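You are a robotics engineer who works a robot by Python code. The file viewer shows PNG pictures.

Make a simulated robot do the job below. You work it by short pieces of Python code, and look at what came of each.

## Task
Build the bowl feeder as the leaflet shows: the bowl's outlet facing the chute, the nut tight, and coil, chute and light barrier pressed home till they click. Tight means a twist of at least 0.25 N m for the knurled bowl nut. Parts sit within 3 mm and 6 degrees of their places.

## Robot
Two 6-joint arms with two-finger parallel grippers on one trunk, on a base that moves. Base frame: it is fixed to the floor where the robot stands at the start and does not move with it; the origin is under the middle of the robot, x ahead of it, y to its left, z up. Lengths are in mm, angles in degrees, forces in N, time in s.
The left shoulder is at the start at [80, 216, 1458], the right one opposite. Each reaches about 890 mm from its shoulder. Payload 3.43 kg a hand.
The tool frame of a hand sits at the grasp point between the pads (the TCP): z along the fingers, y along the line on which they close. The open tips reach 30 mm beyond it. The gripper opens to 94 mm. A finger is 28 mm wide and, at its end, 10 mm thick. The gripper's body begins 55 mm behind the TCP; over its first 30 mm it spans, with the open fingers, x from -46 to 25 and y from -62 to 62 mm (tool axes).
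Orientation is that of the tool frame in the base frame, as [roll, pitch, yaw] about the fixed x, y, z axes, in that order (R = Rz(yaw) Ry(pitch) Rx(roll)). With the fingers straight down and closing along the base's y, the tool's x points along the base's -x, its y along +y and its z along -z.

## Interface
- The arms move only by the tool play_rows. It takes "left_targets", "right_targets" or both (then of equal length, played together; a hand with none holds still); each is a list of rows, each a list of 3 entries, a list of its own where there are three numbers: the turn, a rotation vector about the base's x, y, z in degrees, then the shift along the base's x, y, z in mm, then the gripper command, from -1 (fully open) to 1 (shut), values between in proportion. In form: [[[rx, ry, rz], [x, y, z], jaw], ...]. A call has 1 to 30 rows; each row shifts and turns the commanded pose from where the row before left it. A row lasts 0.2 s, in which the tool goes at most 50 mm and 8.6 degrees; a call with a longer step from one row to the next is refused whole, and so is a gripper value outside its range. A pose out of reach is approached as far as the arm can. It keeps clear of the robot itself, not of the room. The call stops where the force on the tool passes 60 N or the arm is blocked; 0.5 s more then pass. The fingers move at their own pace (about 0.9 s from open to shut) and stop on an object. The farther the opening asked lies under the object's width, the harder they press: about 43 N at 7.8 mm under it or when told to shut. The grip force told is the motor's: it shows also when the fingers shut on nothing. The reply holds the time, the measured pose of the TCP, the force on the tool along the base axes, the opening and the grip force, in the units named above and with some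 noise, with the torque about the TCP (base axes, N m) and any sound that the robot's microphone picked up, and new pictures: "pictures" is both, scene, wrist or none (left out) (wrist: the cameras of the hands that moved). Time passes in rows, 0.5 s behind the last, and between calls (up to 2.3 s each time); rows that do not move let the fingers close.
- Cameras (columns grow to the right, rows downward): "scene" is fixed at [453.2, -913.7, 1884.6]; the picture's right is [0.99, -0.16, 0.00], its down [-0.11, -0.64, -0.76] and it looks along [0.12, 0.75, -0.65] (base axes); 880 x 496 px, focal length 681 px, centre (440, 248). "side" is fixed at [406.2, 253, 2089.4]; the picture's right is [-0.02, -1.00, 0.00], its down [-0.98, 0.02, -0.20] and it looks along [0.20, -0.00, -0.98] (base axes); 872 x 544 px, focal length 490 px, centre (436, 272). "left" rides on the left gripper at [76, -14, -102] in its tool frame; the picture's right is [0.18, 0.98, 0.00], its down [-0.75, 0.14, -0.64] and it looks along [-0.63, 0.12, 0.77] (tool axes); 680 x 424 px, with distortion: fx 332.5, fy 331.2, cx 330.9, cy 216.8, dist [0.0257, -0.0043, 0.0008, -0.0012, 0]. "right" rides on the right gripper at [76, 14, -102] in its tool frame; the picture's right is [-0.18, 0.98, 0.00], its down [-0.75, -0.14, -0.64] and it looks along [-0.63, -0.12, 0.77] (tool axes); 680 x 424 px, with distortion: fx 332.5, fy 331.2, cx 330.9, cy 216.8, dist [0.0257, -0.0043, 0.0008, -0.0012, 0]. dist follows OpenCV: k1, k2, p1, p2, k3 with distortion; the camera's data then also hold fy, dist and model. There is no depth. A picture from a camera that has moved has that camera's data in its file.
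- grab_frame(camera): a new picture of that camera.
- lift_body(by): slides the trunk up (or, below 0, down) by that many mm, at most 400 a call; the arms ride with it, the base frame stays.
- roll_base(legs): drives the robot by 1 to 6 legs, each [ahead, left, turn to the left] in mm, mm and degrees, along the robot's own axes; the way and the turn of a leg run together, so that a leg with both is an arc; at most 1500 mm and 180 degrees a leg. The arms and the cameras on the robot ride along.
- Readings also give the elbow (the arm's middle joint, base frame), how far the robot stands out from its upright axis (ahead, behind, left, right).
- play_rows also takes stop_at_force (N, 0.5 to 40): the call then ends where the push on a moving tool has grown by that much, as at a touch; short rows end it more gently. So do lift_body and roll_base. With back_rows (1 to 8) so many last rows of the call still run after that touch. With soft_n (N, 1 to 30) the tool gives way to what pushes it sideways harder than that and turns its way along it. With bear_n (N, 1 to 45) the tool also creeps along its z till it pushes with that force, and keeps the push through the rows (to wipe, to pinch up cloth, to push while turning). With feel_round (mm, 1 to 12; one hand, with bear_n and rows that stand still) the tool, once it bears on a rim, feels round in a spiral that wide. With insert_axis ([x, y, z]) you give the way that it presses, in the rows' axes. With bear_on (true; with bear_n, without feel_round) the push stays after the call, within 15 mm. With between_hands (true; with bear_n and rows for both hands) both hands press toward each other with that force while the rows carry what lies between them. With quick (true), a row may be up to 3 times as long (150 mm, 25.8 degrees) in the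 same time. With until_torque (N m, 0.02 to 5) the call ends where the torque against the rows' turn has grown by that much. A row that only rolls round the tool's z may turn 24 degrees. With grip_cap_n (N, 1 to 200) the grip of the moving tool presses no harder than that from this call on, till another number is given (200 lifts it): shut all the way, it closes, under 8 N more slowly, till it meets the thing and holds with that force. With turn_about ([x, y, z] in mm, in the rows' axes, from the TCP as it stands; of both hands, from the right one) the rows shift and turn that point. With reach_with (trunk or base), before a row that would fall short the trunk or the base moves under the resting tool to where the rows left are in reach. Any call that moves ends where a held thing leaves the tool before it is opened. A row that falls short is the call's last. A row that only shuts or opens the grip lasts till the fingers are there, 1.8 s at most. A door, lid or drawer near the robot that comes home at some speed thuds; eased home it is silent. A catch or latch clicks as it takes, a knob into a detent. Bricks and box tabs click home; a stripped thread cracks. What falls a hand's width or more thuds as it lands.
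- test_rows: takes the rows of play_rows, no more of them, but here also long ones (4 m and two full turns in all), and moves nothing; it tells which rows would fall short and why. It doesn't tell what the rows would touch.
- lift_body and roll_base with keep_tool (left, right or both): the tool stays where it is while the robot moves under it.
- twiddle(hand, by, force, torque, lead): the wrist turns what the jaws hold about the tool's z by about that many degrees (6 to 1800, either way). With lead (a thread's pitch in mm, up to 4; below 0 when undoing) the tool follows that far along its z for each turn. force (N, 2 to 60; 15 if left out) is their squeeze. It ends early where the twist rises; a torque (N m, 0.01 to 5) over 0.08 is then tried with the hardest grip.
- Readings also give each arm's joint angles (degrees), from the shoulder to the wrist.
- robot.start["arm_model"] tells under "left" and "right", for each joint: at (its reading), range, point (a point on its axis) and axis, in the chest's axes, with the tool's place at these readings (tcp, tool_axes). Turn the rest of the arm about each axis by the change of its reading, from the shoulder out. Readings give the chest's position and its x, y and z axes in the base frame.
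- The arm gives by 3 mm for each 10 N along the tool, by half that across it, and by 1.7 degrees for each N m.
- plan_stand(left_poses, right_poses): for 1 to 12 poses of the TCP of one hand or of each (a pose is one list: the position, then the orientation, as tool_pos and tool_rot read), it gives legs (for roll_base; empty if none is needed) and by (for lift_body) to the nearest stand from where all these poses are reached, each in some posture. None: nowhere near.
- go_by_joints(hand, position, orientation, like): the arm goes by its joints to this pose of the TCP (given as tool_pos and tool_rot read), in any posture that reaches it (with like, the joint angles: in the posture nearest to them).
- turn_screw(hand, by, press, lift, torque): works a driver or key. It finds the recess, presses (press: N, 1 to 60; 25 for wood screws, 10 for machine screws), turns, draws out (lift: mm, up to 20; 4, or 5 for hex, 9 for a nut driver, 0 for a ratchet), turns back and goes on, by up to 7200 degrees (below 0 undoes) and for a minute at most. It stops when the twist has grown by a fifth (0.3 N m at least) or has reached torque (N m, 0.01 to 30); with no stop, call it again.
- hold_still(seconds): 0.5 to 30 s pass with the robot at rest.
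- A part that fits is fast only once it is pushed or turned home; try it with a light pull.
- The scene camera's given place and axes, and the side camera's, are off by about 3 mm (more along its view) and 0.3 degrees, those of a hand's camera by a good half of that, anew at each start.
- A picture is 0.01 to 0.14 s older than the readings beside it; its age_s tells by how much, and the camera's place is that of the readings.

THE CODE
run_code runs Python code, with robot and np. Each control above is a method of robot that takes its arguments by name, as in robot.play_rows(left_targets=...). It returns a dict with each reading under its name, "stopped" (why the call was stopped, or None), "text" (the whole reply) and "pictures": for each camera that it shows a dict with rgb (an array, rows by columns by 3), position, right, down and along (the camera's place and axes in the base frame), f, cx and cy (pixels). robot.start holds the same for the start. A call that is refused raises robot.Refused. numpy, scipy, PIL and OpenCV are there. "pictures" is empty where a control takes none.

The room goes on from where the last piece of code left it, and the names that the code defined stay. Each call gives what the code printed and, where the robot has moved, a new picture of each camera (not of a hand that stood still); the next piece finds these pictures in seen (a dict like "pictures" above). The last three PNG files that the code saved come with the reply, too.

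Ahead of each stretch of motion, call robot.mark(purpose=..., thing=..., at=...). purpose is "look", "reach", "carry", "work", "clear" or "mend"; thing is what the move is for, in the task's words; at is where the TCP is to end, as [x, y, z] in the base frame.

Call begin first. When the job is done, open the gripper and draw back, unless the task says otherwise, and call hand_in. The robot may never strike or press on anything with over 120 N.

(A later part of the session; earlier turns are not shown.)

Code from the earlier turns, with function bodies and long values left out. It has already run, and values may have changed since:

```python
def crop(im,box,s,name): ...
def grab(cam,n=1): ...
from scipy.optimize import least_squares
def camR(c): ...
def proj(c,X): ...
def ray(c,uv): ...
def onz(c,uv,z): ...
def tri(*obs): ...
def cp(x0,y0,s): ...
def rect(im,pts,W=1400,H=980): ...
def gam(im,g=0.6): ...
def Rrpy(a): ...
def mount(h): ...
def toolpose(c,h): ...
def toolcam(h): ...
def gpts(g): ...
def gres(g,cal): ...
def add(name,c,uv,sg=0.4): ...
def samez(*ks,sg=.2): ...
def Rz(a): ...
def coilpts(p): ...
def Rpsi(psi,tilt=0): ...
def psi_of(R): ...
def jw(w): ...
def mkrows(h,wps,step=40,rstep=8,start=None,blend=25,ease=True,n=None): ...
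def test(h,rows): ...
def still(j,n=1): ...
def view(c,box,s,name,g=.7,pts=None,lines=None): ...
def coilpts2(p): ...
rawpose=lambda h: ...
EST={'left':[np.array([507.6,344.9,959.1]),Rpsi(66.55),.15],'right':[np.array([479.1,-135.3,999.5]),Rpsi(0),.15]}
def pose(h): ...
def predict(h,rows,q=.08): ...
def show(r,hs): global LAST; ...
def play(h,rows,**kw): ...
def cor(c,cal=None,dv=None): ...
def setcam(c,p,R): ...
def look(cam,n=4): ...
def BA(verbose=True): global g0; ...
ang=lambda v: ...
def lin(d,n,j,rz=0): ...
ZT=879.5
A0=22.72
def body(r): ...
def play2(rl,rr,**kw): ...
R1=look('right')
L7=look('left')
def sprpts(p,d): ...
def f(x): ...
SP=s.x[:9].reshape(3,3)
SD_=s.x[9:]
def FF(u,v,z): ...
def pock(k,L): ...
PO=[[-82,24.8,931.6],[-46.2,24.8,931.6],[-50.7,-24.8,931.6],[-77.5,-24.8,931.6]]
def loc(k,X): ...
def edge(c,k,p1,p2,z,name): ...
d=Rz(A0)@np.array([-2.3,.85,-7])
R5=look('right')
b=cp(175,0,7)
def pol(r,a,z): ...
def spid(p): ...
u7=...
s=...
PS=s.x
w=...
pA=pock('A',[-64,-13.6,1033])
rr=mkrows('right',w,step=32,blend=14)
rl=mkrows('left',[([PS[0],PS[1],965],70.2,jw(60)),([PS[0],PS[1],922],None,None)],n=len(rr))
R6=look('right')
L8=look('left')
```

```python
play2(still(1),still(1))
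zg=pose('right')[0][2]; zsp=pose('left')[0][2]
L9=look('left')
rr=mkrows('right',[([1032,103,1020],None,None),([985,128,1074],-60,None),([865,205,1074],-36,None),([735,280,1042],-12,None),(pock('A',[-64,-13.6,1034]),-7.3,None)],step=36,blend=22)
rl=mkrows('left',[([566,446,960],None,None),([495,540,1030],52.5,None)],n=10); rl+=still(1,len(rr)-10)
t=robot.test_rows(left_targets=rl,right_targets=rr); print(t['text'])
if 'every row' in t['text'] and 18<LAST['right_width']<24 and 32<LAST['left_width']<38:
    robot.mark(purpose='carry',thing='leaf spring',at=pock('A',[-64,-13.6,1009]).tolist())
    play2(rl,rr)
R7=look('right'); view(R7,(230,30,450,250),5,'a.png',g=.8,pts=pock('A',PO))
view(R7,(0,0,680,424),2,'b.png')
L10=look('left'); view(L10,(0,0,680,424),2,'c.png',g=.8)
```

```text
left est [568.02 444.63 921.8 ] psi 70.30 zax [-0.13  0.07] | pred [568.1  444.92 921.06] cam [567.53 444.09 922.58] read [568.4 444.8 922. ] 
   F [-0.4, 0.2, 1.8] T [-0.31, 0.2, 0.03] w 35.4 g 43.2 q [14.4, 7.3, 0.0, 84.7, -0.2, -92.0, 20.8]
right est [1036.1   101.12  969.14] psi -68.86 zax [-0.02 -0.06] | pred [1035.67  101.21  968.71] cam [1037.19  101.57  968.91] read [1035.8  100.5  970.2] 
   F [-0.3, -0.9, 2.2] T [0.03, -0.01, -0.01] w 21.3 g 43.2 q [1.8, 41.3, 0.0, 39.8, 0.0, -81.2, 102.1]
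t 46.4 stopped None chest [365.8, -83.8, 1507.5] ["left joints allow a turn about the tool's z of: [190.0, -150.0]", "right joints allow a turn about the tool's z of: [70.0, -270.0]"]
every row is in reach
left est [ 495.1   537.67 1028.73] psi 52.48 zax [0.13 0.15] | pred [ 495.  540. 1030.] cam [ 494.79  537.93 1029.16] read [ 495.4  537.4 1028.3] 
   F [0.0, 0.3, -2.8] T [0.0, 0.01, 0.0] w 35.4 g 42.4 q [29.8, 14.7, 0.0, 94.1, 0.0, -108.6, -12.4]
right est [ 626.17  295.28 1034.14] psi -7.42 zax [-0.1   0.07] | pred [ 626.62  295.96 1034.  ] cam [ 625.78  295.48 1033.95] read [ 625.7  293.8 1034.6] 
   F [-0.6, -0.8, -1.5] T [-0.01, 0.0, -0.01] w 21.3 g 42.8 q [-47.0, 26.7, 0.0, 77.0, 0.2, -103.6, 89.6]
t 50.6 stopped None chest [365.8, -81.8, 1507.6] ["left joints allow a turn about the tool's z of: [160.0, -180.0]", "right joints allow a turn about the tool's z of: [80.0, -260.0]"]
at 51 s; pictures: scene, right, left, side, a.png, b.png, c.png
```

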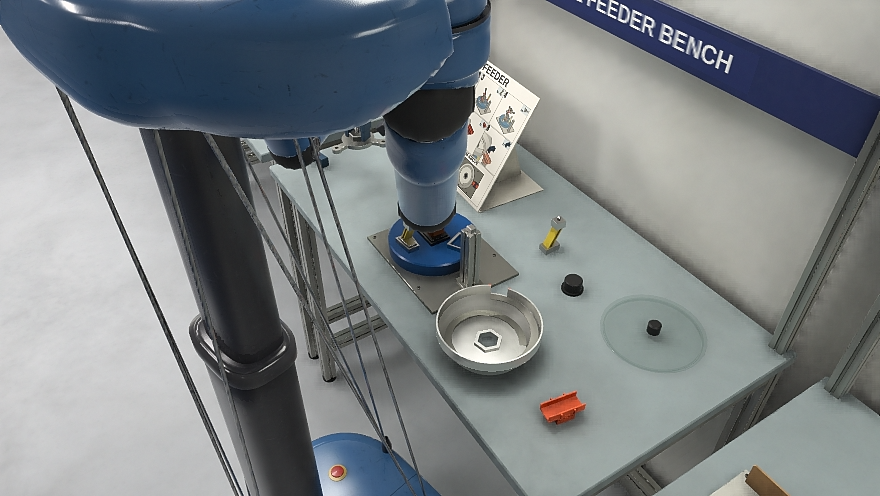

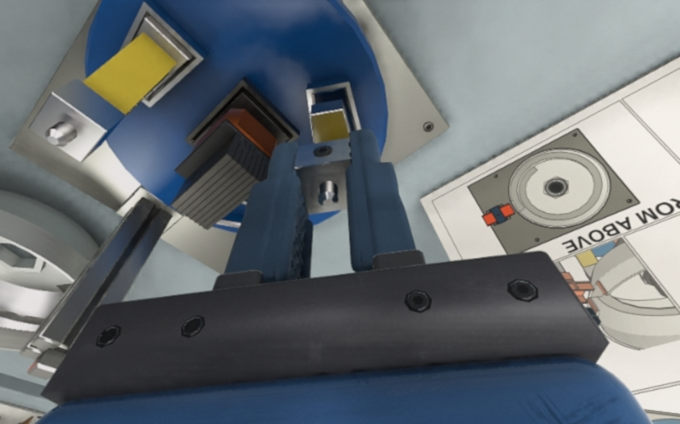

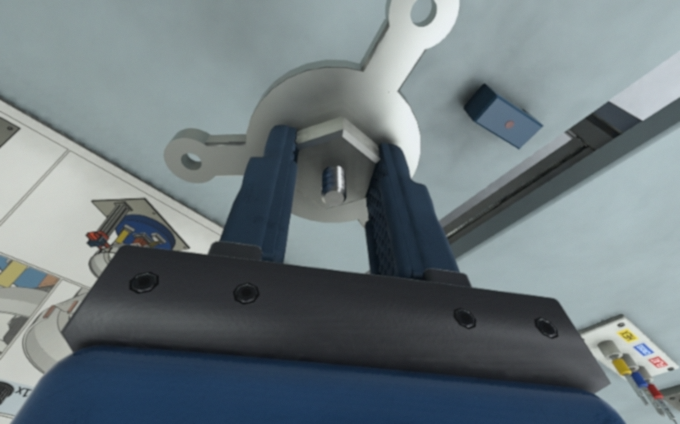

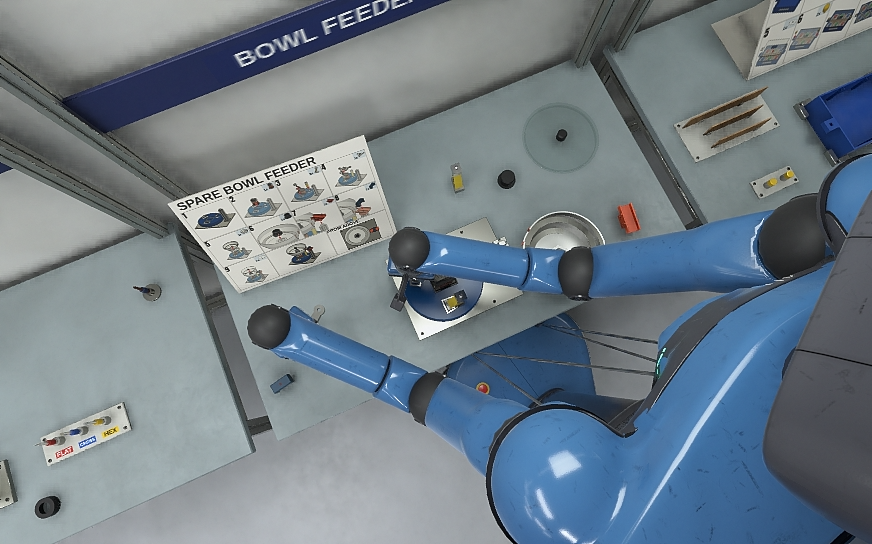

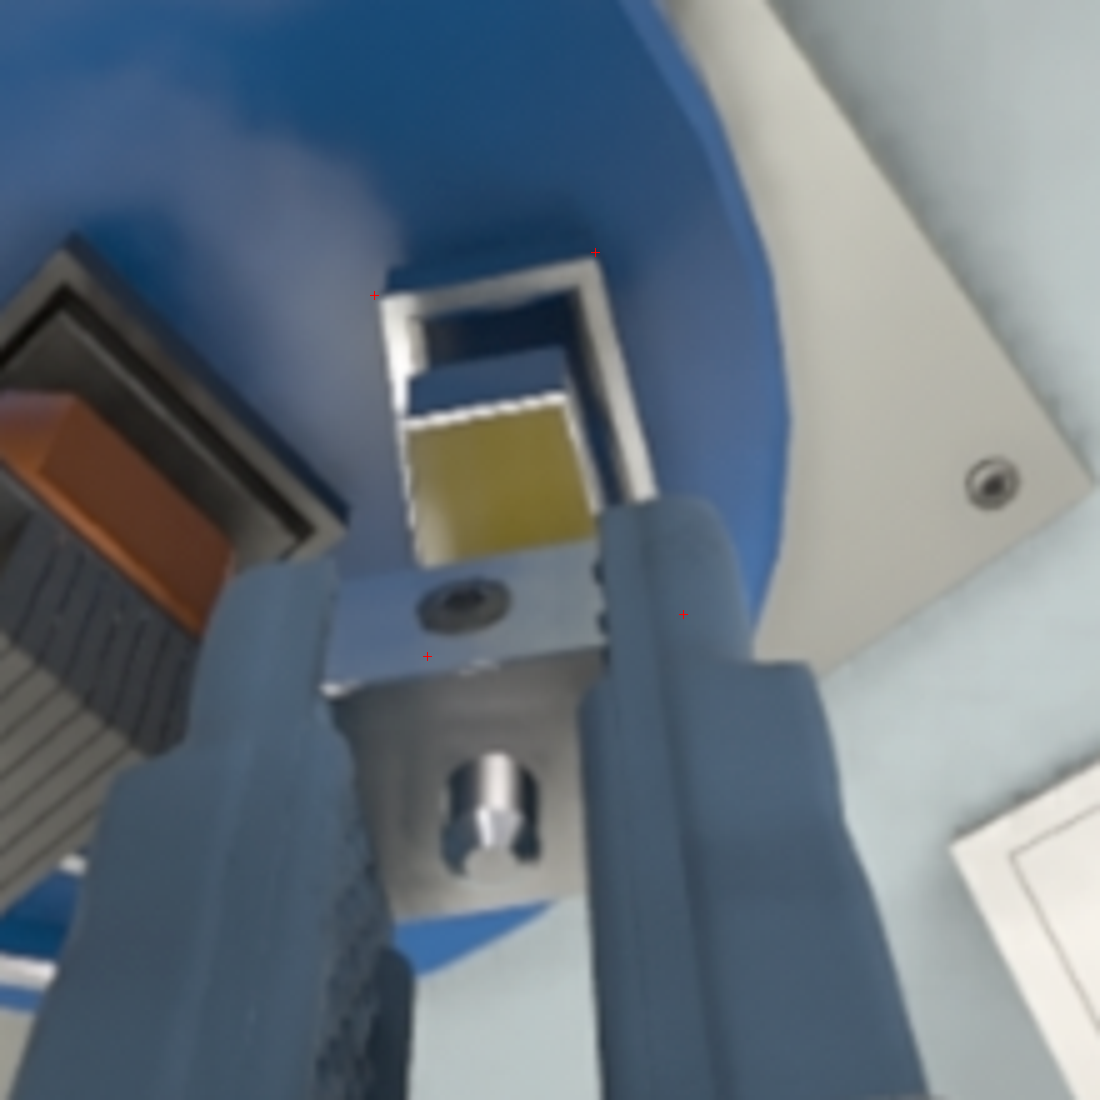

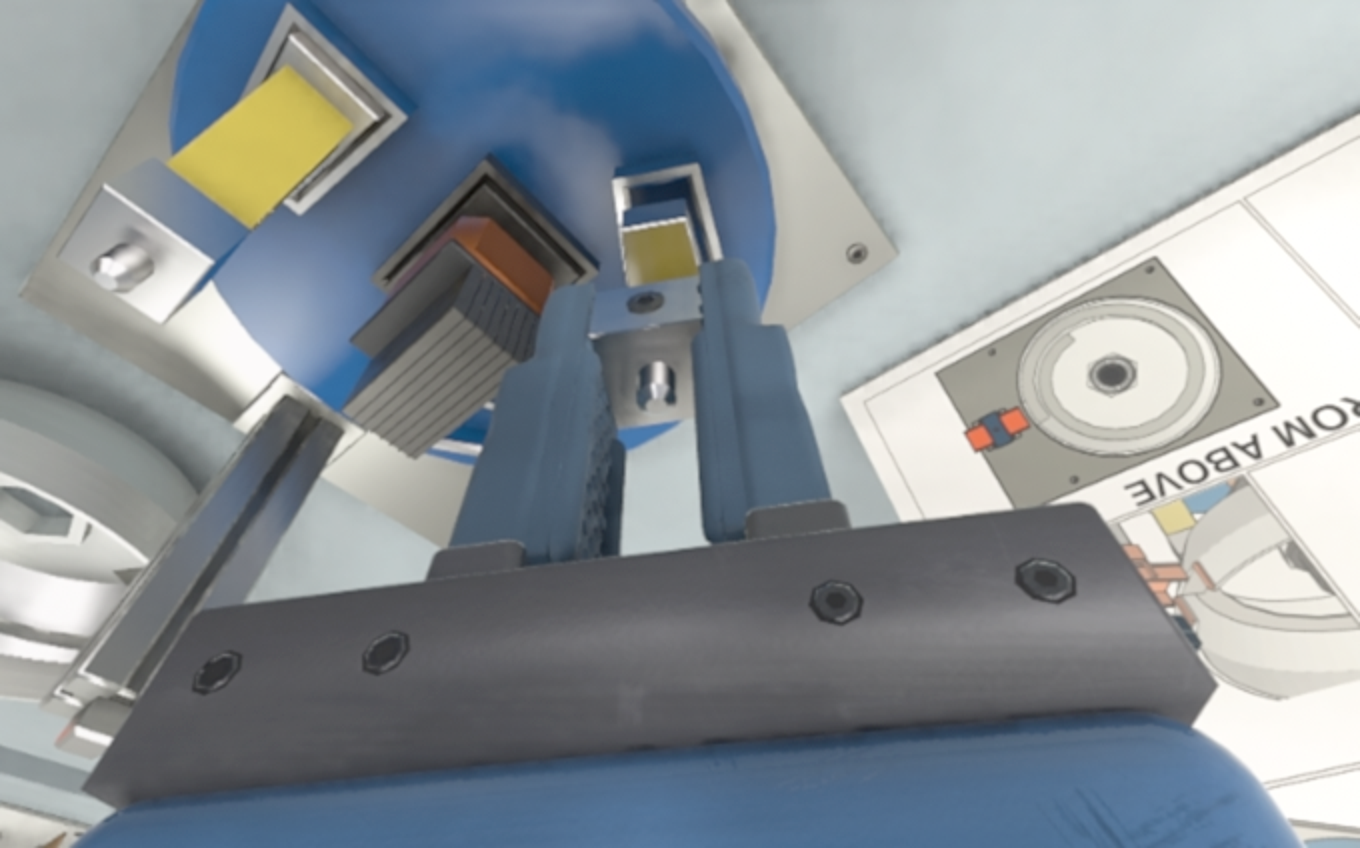

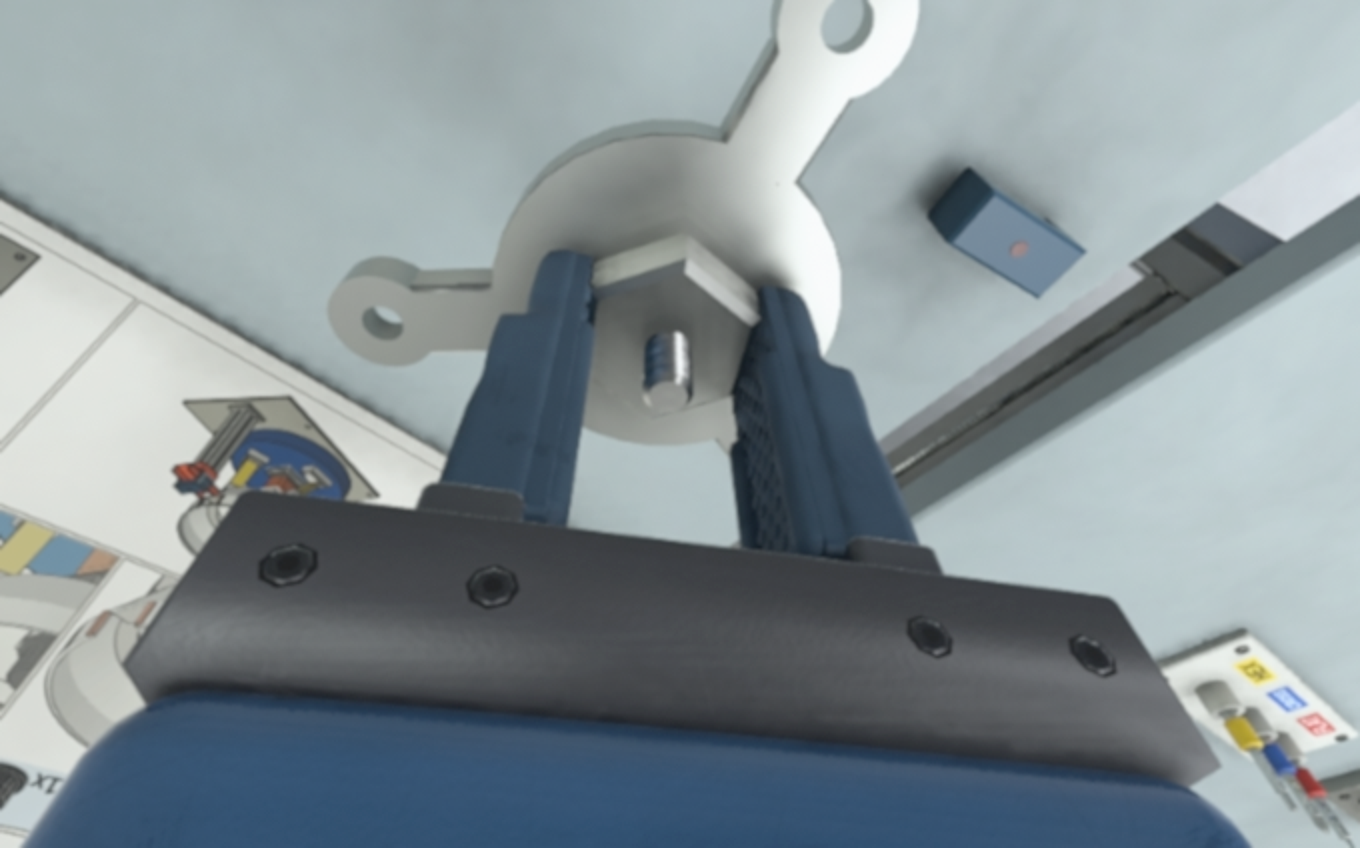

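```python
a=cp(230,30,5)
zb=pose('right')[0][2]-(zg-ZT)
po=edge(R7,'A',a(380,297),a(597,256),931.6,'pocket outer')
ft=edge(R7,'A',a(404,426),a(567,396),zb+15,'foot top'); fb=edge(R7,'A',a(410,373),a(563,345),zb,'foot bottom')
edge(R7,'A',a(597,256),a(657,495),931.6,'pocket side'); edge(R7,'A',a(567,396),a(600,520),zb+15,'foot side')
d=po+[0,4.5,0]-(ft+fb)/2; d[2]=-7; print(d,zb)
if np.linalg.norm(d[:2])<3:
    r=play('right',lin(Rz(A0-120)@d,2,1,.1)+lin([0,0,-21],6,1),stop_at_force=9)
    cmd=R7['position']-Rpsi(-7.42)@mount('right')[0]+Rz(A0-120)@d+[0,0,-21]
R8=look('right'); view(R8,(230,30,450,250),5,'a.png',g=.8,pts=pock('A',PO))
view(R7,(460,120,680,350),6,'b.png',g=1.2)
```

```text
pocket outer mid [-64.46 -24.45 931.6 ] len 26.3 ang 179.8
foot top mid [-63.38 -19.56 959.5 ] len 18.0 ang -180.0
foot bottom mid [-63.39 -19.56 944.5 ] len 17.9 ang 179.8
pocket side mid [-79.15  -8.78 931.6 ] len 31.4 ang 95.7
foot side mid [-73.03 -12.11 959.5 ] len 15.0 ang 95.1
[-1.07 -0.39 -7.  ] 944.4974884892873
right est [ 625.82  297.04 1008.86] psi -7.51 zax [ 0.33 -0.34] | pred [ 625.91  296.4  1006.14] cam [ 625.53  296.89 1009.02] read [ 626.1  297.2 1008.7] 
   F [1.7, 0.0, -0.9] T [-0.1, -0.15, 0.05] w 21.3 g 43.0 q [-47.3, 26.9, 0.0, 72.1, -0.4, -99.3, 89.8]
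t 53.0 stopped stopped in row 8 (right hand): the force on the tool changed by as much as was asked; the commanded pose now lies on the row's line, as far along as the tool got chest [366.8, -83.8, 1508.8] ["right joints allow a turn about the tool's z of: [80.0, -260.0]", "stopped in row 8 (right hand): the force on the tool changed by as much as was asked; the commanded pose now lies on the row's line, as far along as the tool got"]
at 53 s; pictures: scene, right, side, a.png, b.png
```

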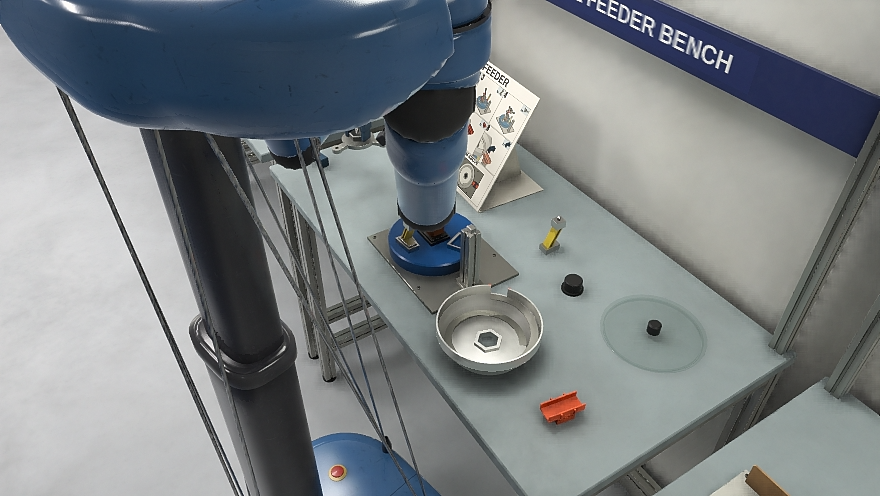

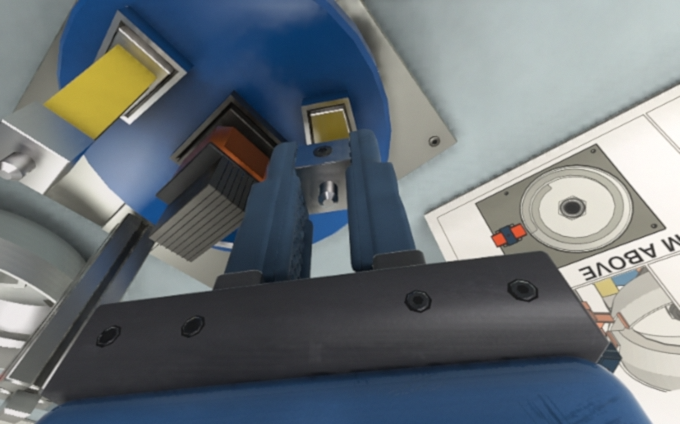

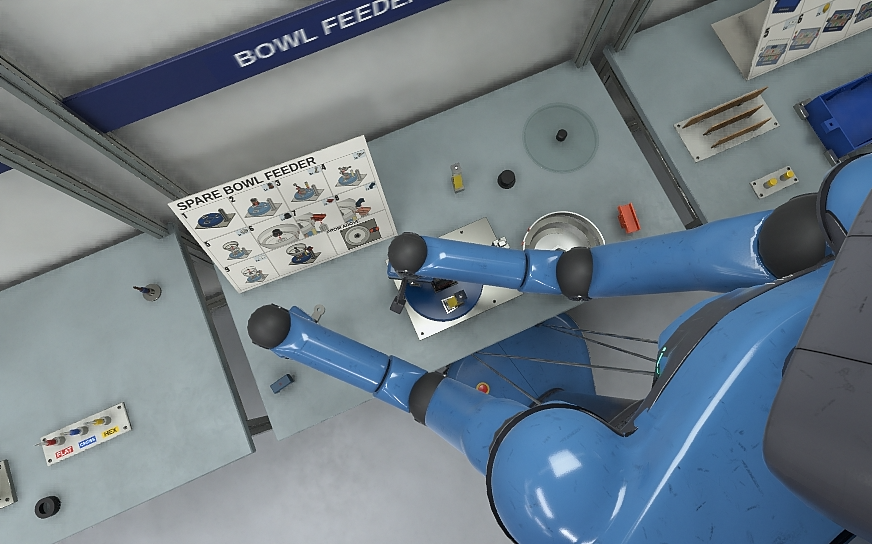

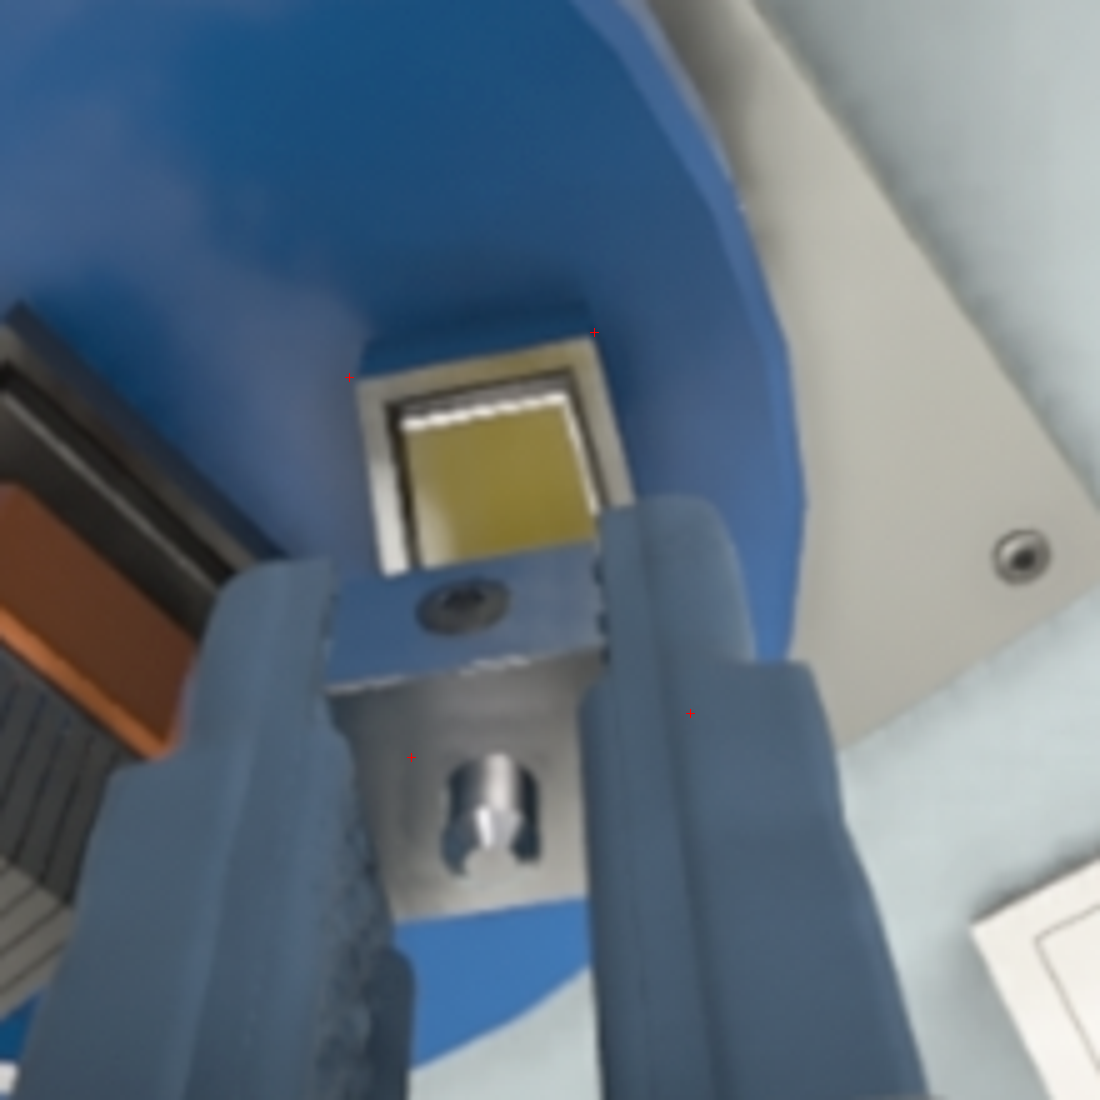

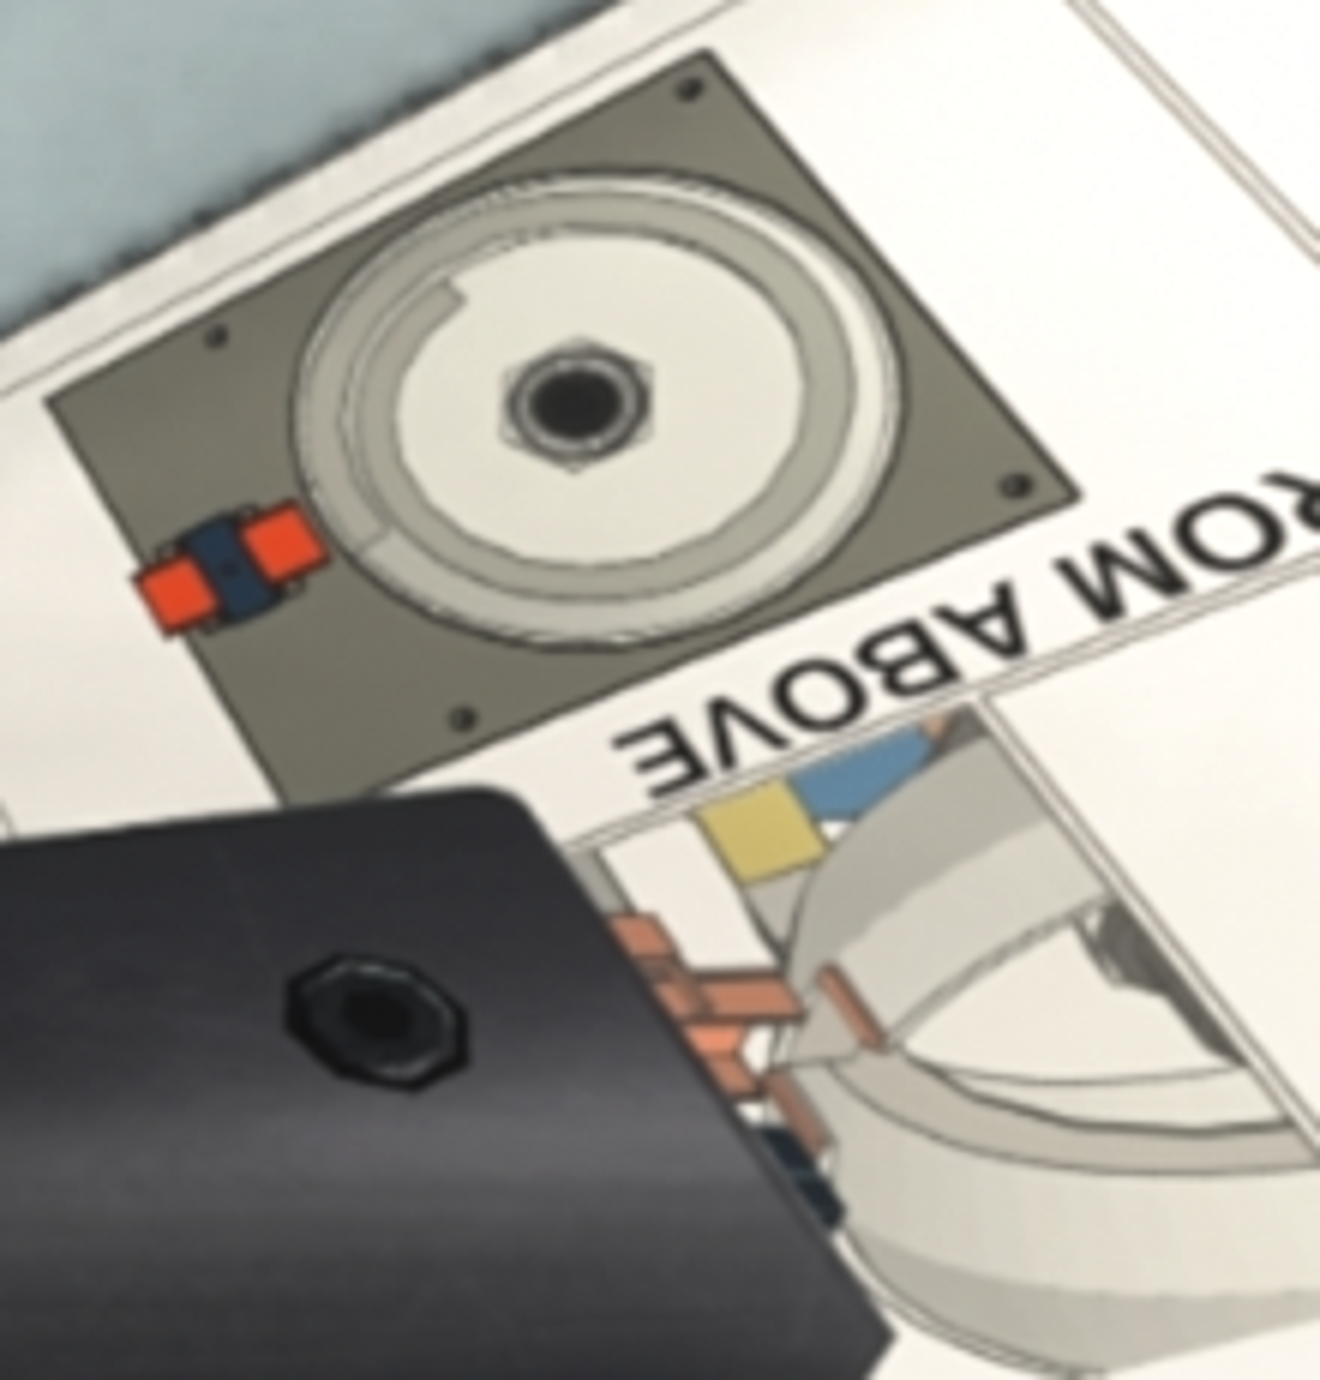

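```python
robot.mark(purpose='clear',thing='leaf spring',at=[630,296,1046])
play('right',still(jw(33)))
rr=mkrows('right',[([627,297,1048],None,None),([680,277,1050],-3,jw(38)),([901.3,191.5,1018],21.5,jw(44)),([901.3,191.5,968],None,None)],step=32,blend=16)
test('right',rr)
robot.mark(purpose='reach',thing='leaf spring',at=[901,191.5,968])
play('right',rr)
R9=look('right'); view(R9,(230,30,450,250),5,'a.png',g=1,pts=sprpts([*SP[0],ZT],SD_))
```

```text
right est [ 625.07  297.71 1008.83] psi -7.49 zax [ 0.01 -0.22] | pred [ 625.82  297.04 1008.86] cam [ 624.67  298.78 1008.92] read [ 624.5  297.5 1008.7] 
   F [0.4, -0.5, -0.1] T [-0.02, 0.03, 0.02] w 33.5 g 0.1 q [-47.2, 26.9, 0.0, 72.0, 0.1, -99.1, 89.8]
t 53.9 stopped None chest [366.6, -81.8, 1508.6] ["right joints allow a turn about the tool's z of: [80.0, -260.0]"]
13 rows: every row is in reach
right est [901.42 191.33 968.74] psi 21.61 zax [-0.03  0.06] | pred [901.3 191.5 968. ] cam [900.93 190.65 969.88] read [902.1 191.7 968.9] 
   F [0.3, -0.1, -0.5] T [0.03, -0.05, -0.01] w 44.0 g 0.0 q [-14.4, 30.3, 0.0, 59.2, 0.2, -89.4, 27.8]
t 57.1 stopped None chest [366.8, -82.1, 1508.6] ["right joints allow a turn about the tool's z of: [140.0, -200.0]"]
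at 57 s; pictures: scene, right, side, a.png
```

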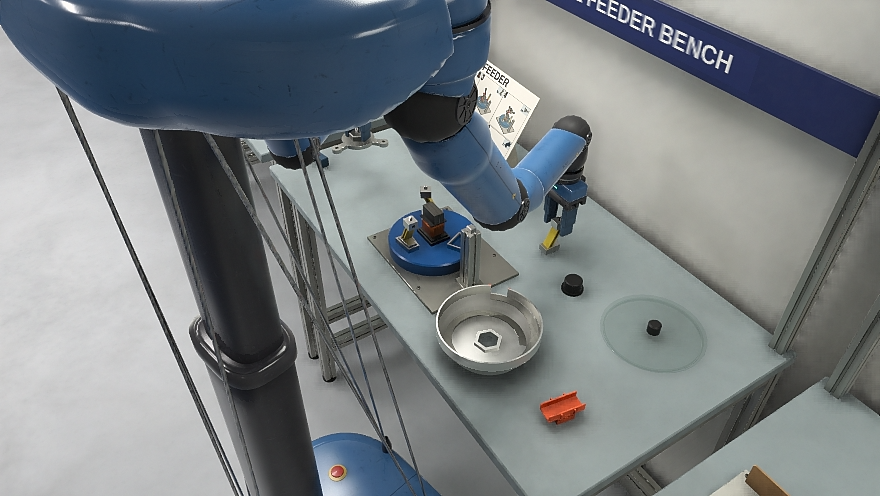

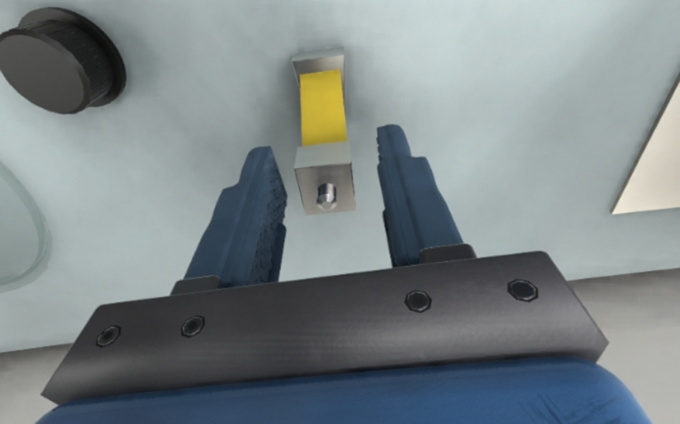

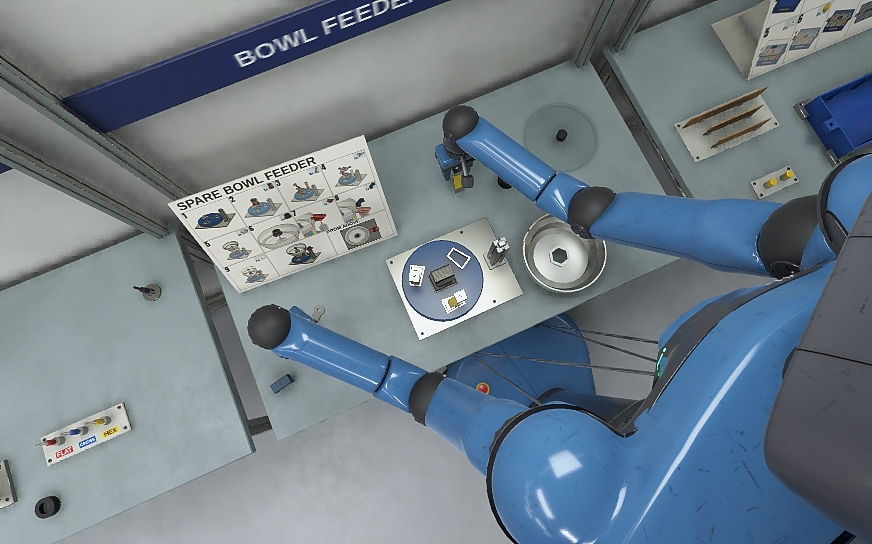

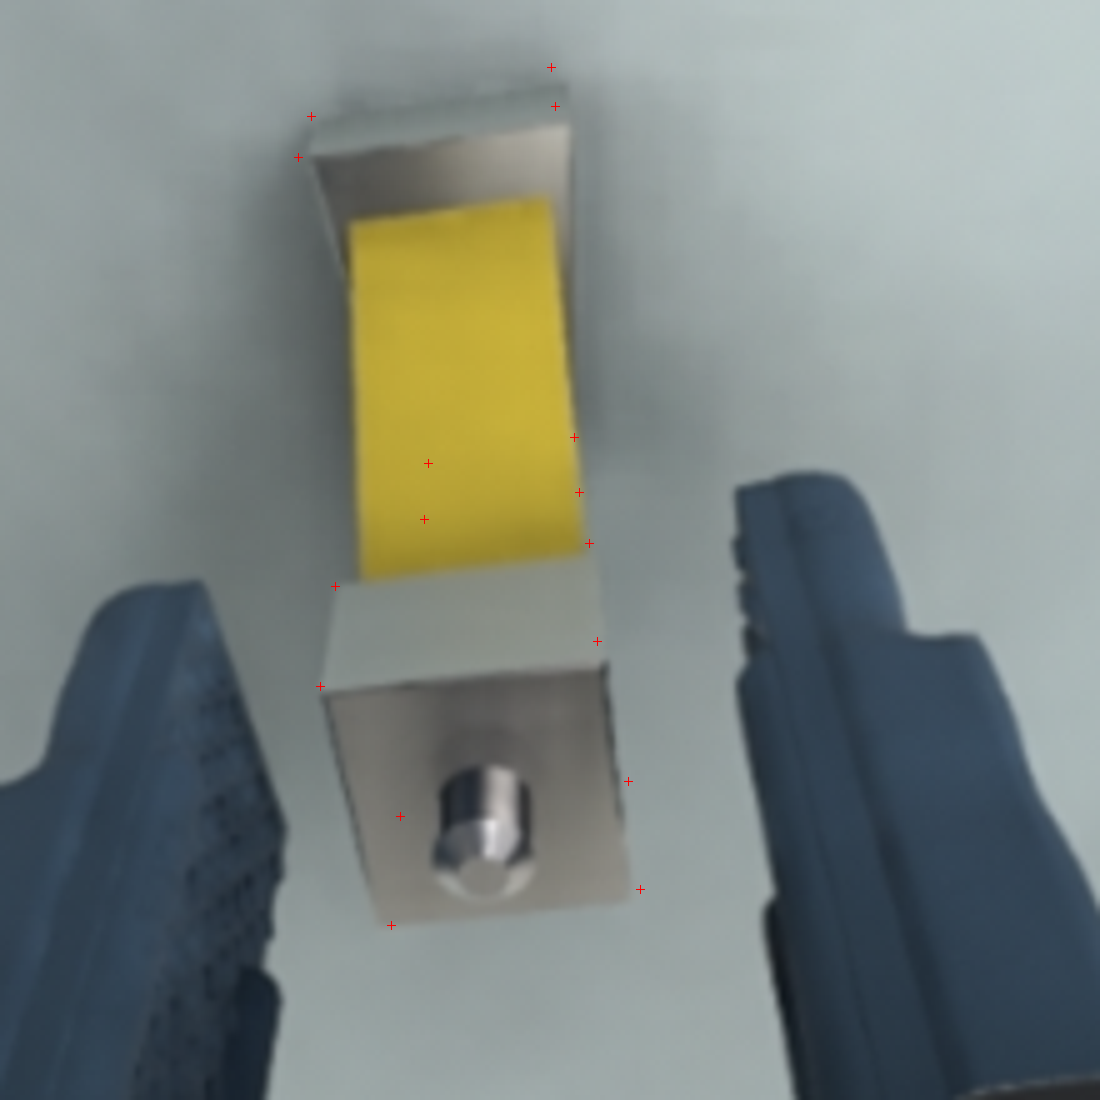

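```python
play('right',still(1))
zg=pose('right')[0][2]
pB=pock('B',[-64,-13.6,1034])
rows=mkrows('right',[([897,192,1010],None,None),([800,208,1038],36,None),([730,208,1037],50,None),(pB,52.7,None)],step=32,blend=20)
t=test('right',rows)
if 'every row' in t['text'] and 18<LAST['right_width']<24:
    robot.mark(purpose='carry',thing='leaf spring',at=[pB[0],pB[1],1009])
    play('right',rows)
R10=look('right'); view(R10,(230,0,450,240),5,'a.png',g=.8,pts=pock('B',PO))
view(R10,(0,0,680,424),2,'b.png')
```

```text
right est [901.44 191.3  968.99] psi 21.66 zax [-0.03  0.03] | pred [901.42 191.33 968.74] cam [900.93 190.76 969.75] read [902.  191.8 968.7] 
   F [0.0, -0.3, 0.6] T [-0.01, 0.0, 0.01] w 21.3 g 42.7 q [-14.5, 30.4, 0.0, 59.1, 0.1, -89.5, 27.9]
t 58.1 stopped None chest [366.8, -81.8, 1508.6] ["right joints allow a turn about the tool's z of: [140.0, -200.0]"]
9 rows: every row is in reach
right est [ 689.2   202.8  1035.35] psi 52.48 zax [-0.34  0.1 ] | pred [ 691.16  202.81 1034.  ] cam [ 688.79  202.2  1035.4 ] read [ 689.6  203.4 1035.3] 
   F [0.0, 1.1, -1.6] T [-0.02, 0.0, -0.01] w 21.3 g 43.0 q [-37.0, 14.4, 0.0, 95.6, 0.4, -110.0, 19.7]
t 60.4 stopped None chest [366.7, -82.1, 1508.6] ["right joints allow a turn about the tool's z of: [150.0, -190.0]"]
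at 60 s; pictures: scene, right, side, a.png, b.png
```

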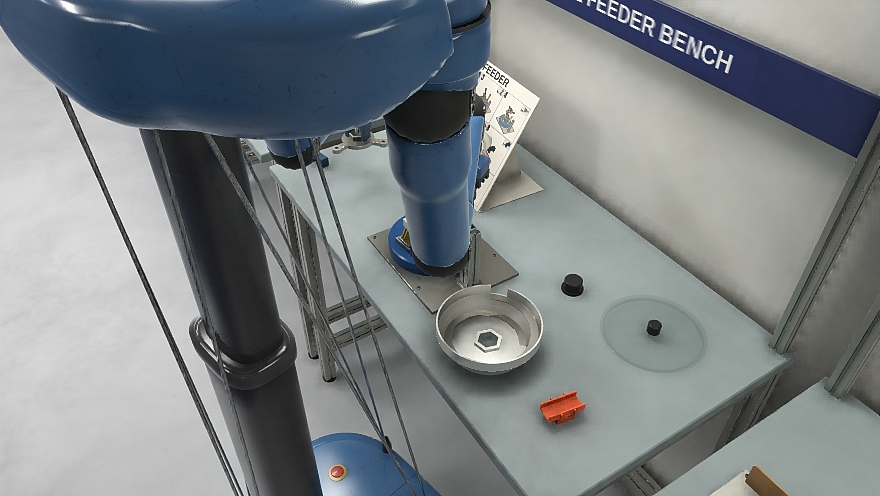

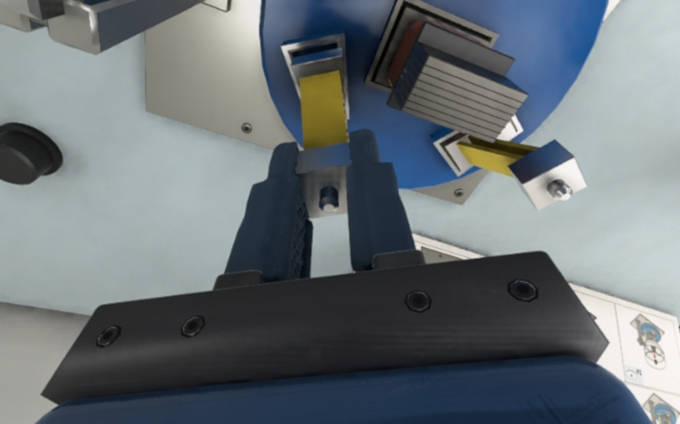

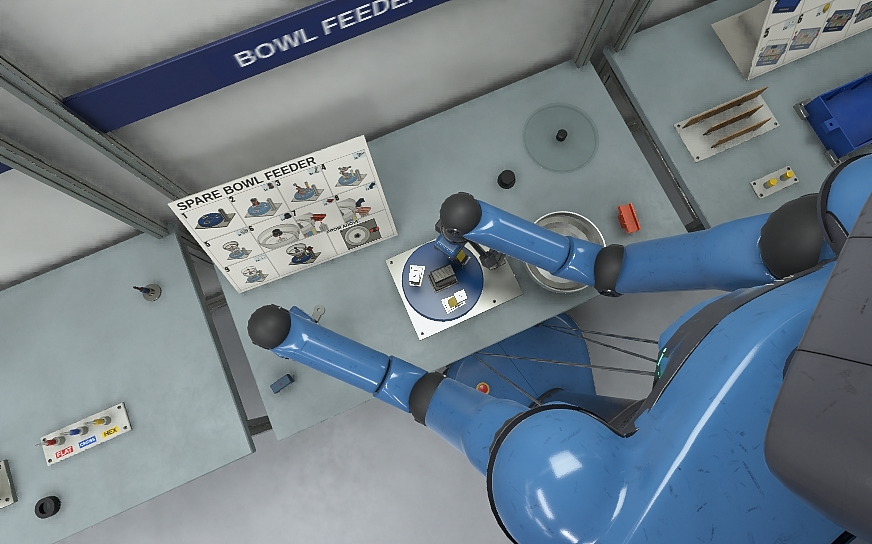

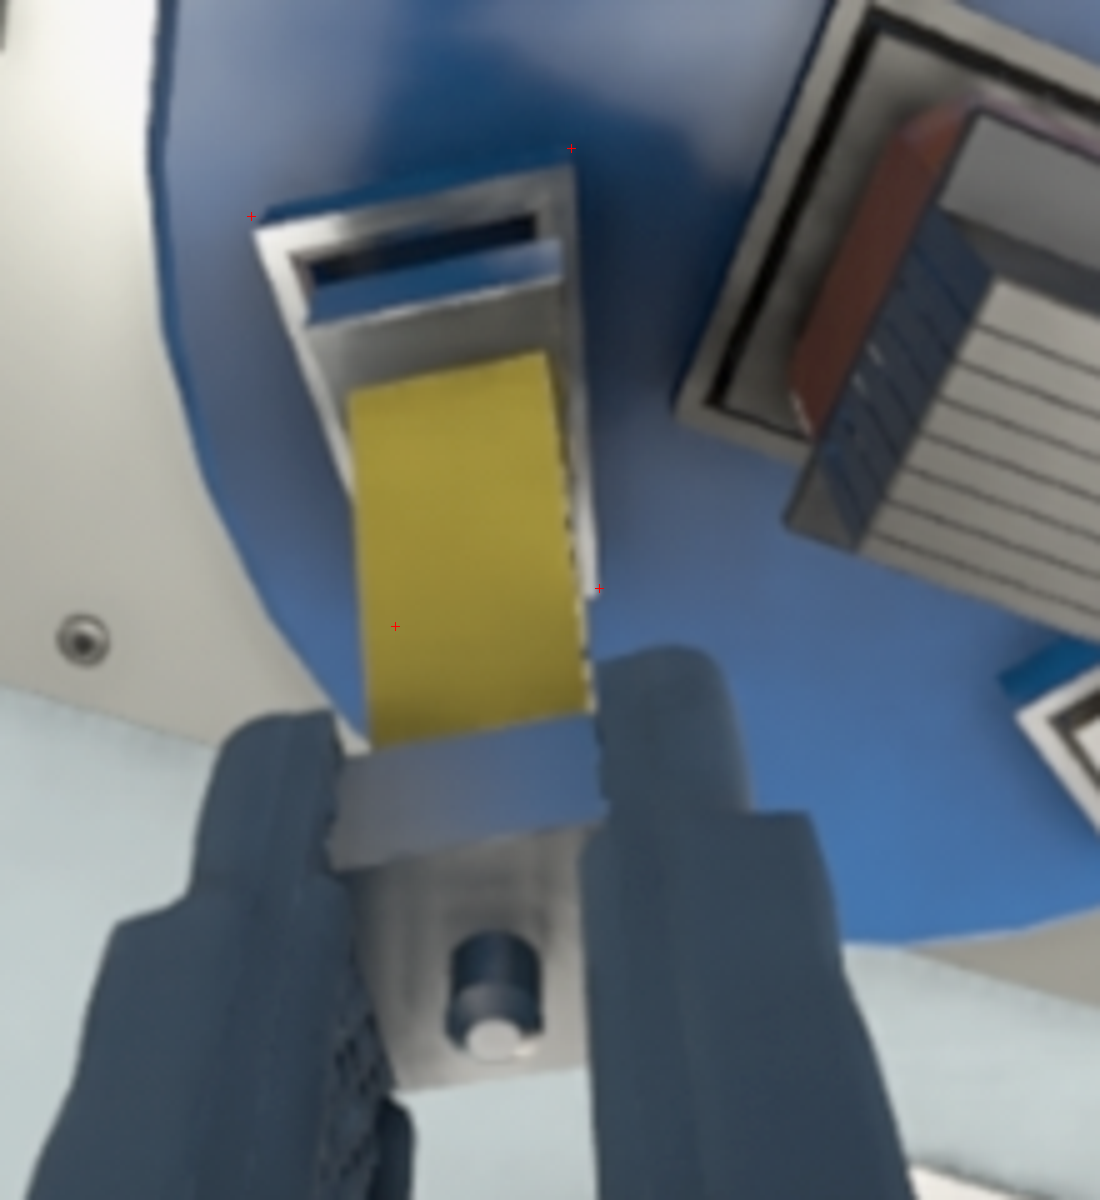

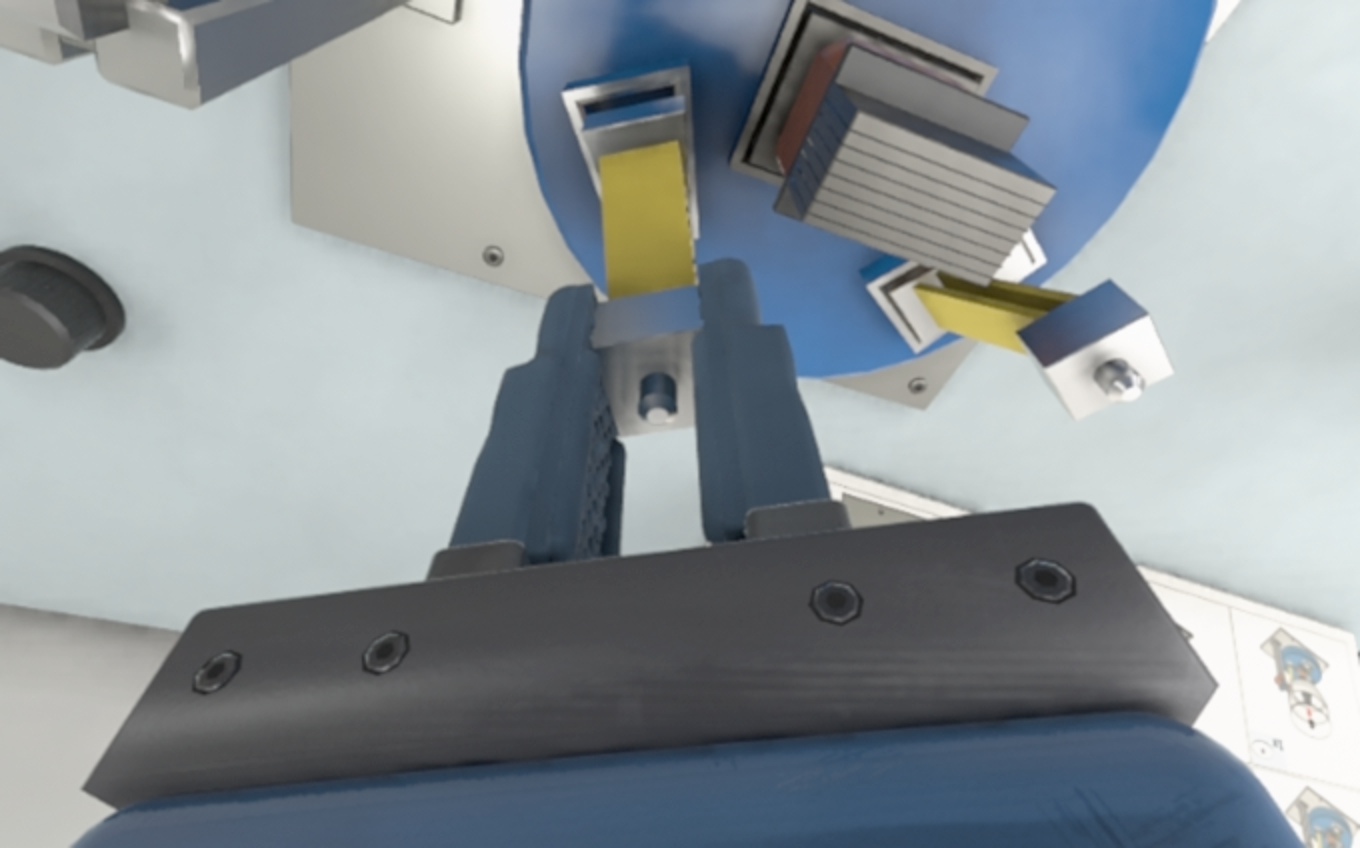

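```python
a=cp(230,0,5)
zb=pose('right')[0][2]-(zg-ZT)
po=edge(R10,'B',a(251,231),a(575,163),931.6,'pocket outer')
ft=edge(R10,'B',a(302,332),a(564,274),zb+15,'foot top'); fb=edge(R10,'B',a(314,291),a(560,238),zb,'foot bottom')
d=po-[0,4.4,0]-(ft+fb)/2; d[2]=-8; print(d,zb)
if np.linalg.norm(d[:2])<3.5:
    r=play('right',lin(Rz(A0+120)@d,2,1,-.2)+lin([0,0,-21],6,1),stop_at_force=7)
R11=look('right'); view(R11,(230,0,450,240),5,'a.png',g=.8,pts=pock('B',PO))
view(R1,(330,0,680,230),4,'b.png',g=1.2)
view(R6,(0,330,90,410),12,'c.png',g=.9)
```

```text
pocket outer mid [-64.28  23.39 931.6 ] len 36.5 ang -0.2
foot top mid [-61.99  19.71 960.86] len 26.3 ang 0.8
foot bottom mid [-61.99  19.55 945.86] len 26.4 ang 0.3
[-2.29 -0.64 -8.  ] 945.8610905019578
right est [ 692.33  202.2  1008.6 ] psi 52.46 zax [-0.96 -0.18] | pred [ 691.41  201.92 1006.35] cam [ 692.66  202.41 1008.5 ] read [ 692.   202.  1008.7] 
   F [-1.3, -0.7, -0.8] T [-0.04, 0.13, -0.01] w 21.3 g 43.0 q [-36.3, 14.0, 0.0, 91.5, 0.9, -105.8, 19.1]
t 62.7 stopped stopped in row 8 (right hand): the force on the tool changed by as much as was asked; the commanded pose now lies on the row's line, as far along as the tool got chest [366.3, -81.7, 1508.6] ["right joints allow a turn about the tool's z of: [150.0, -190.0]", "stopped in row 8 (right hand): the force on the tool changed by as much as was asked; the commanded pose now lies on the row's line, as far along as the tool got"]
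at 63 s; pictures: scene, right, side, a.png, b.png, c.png
```

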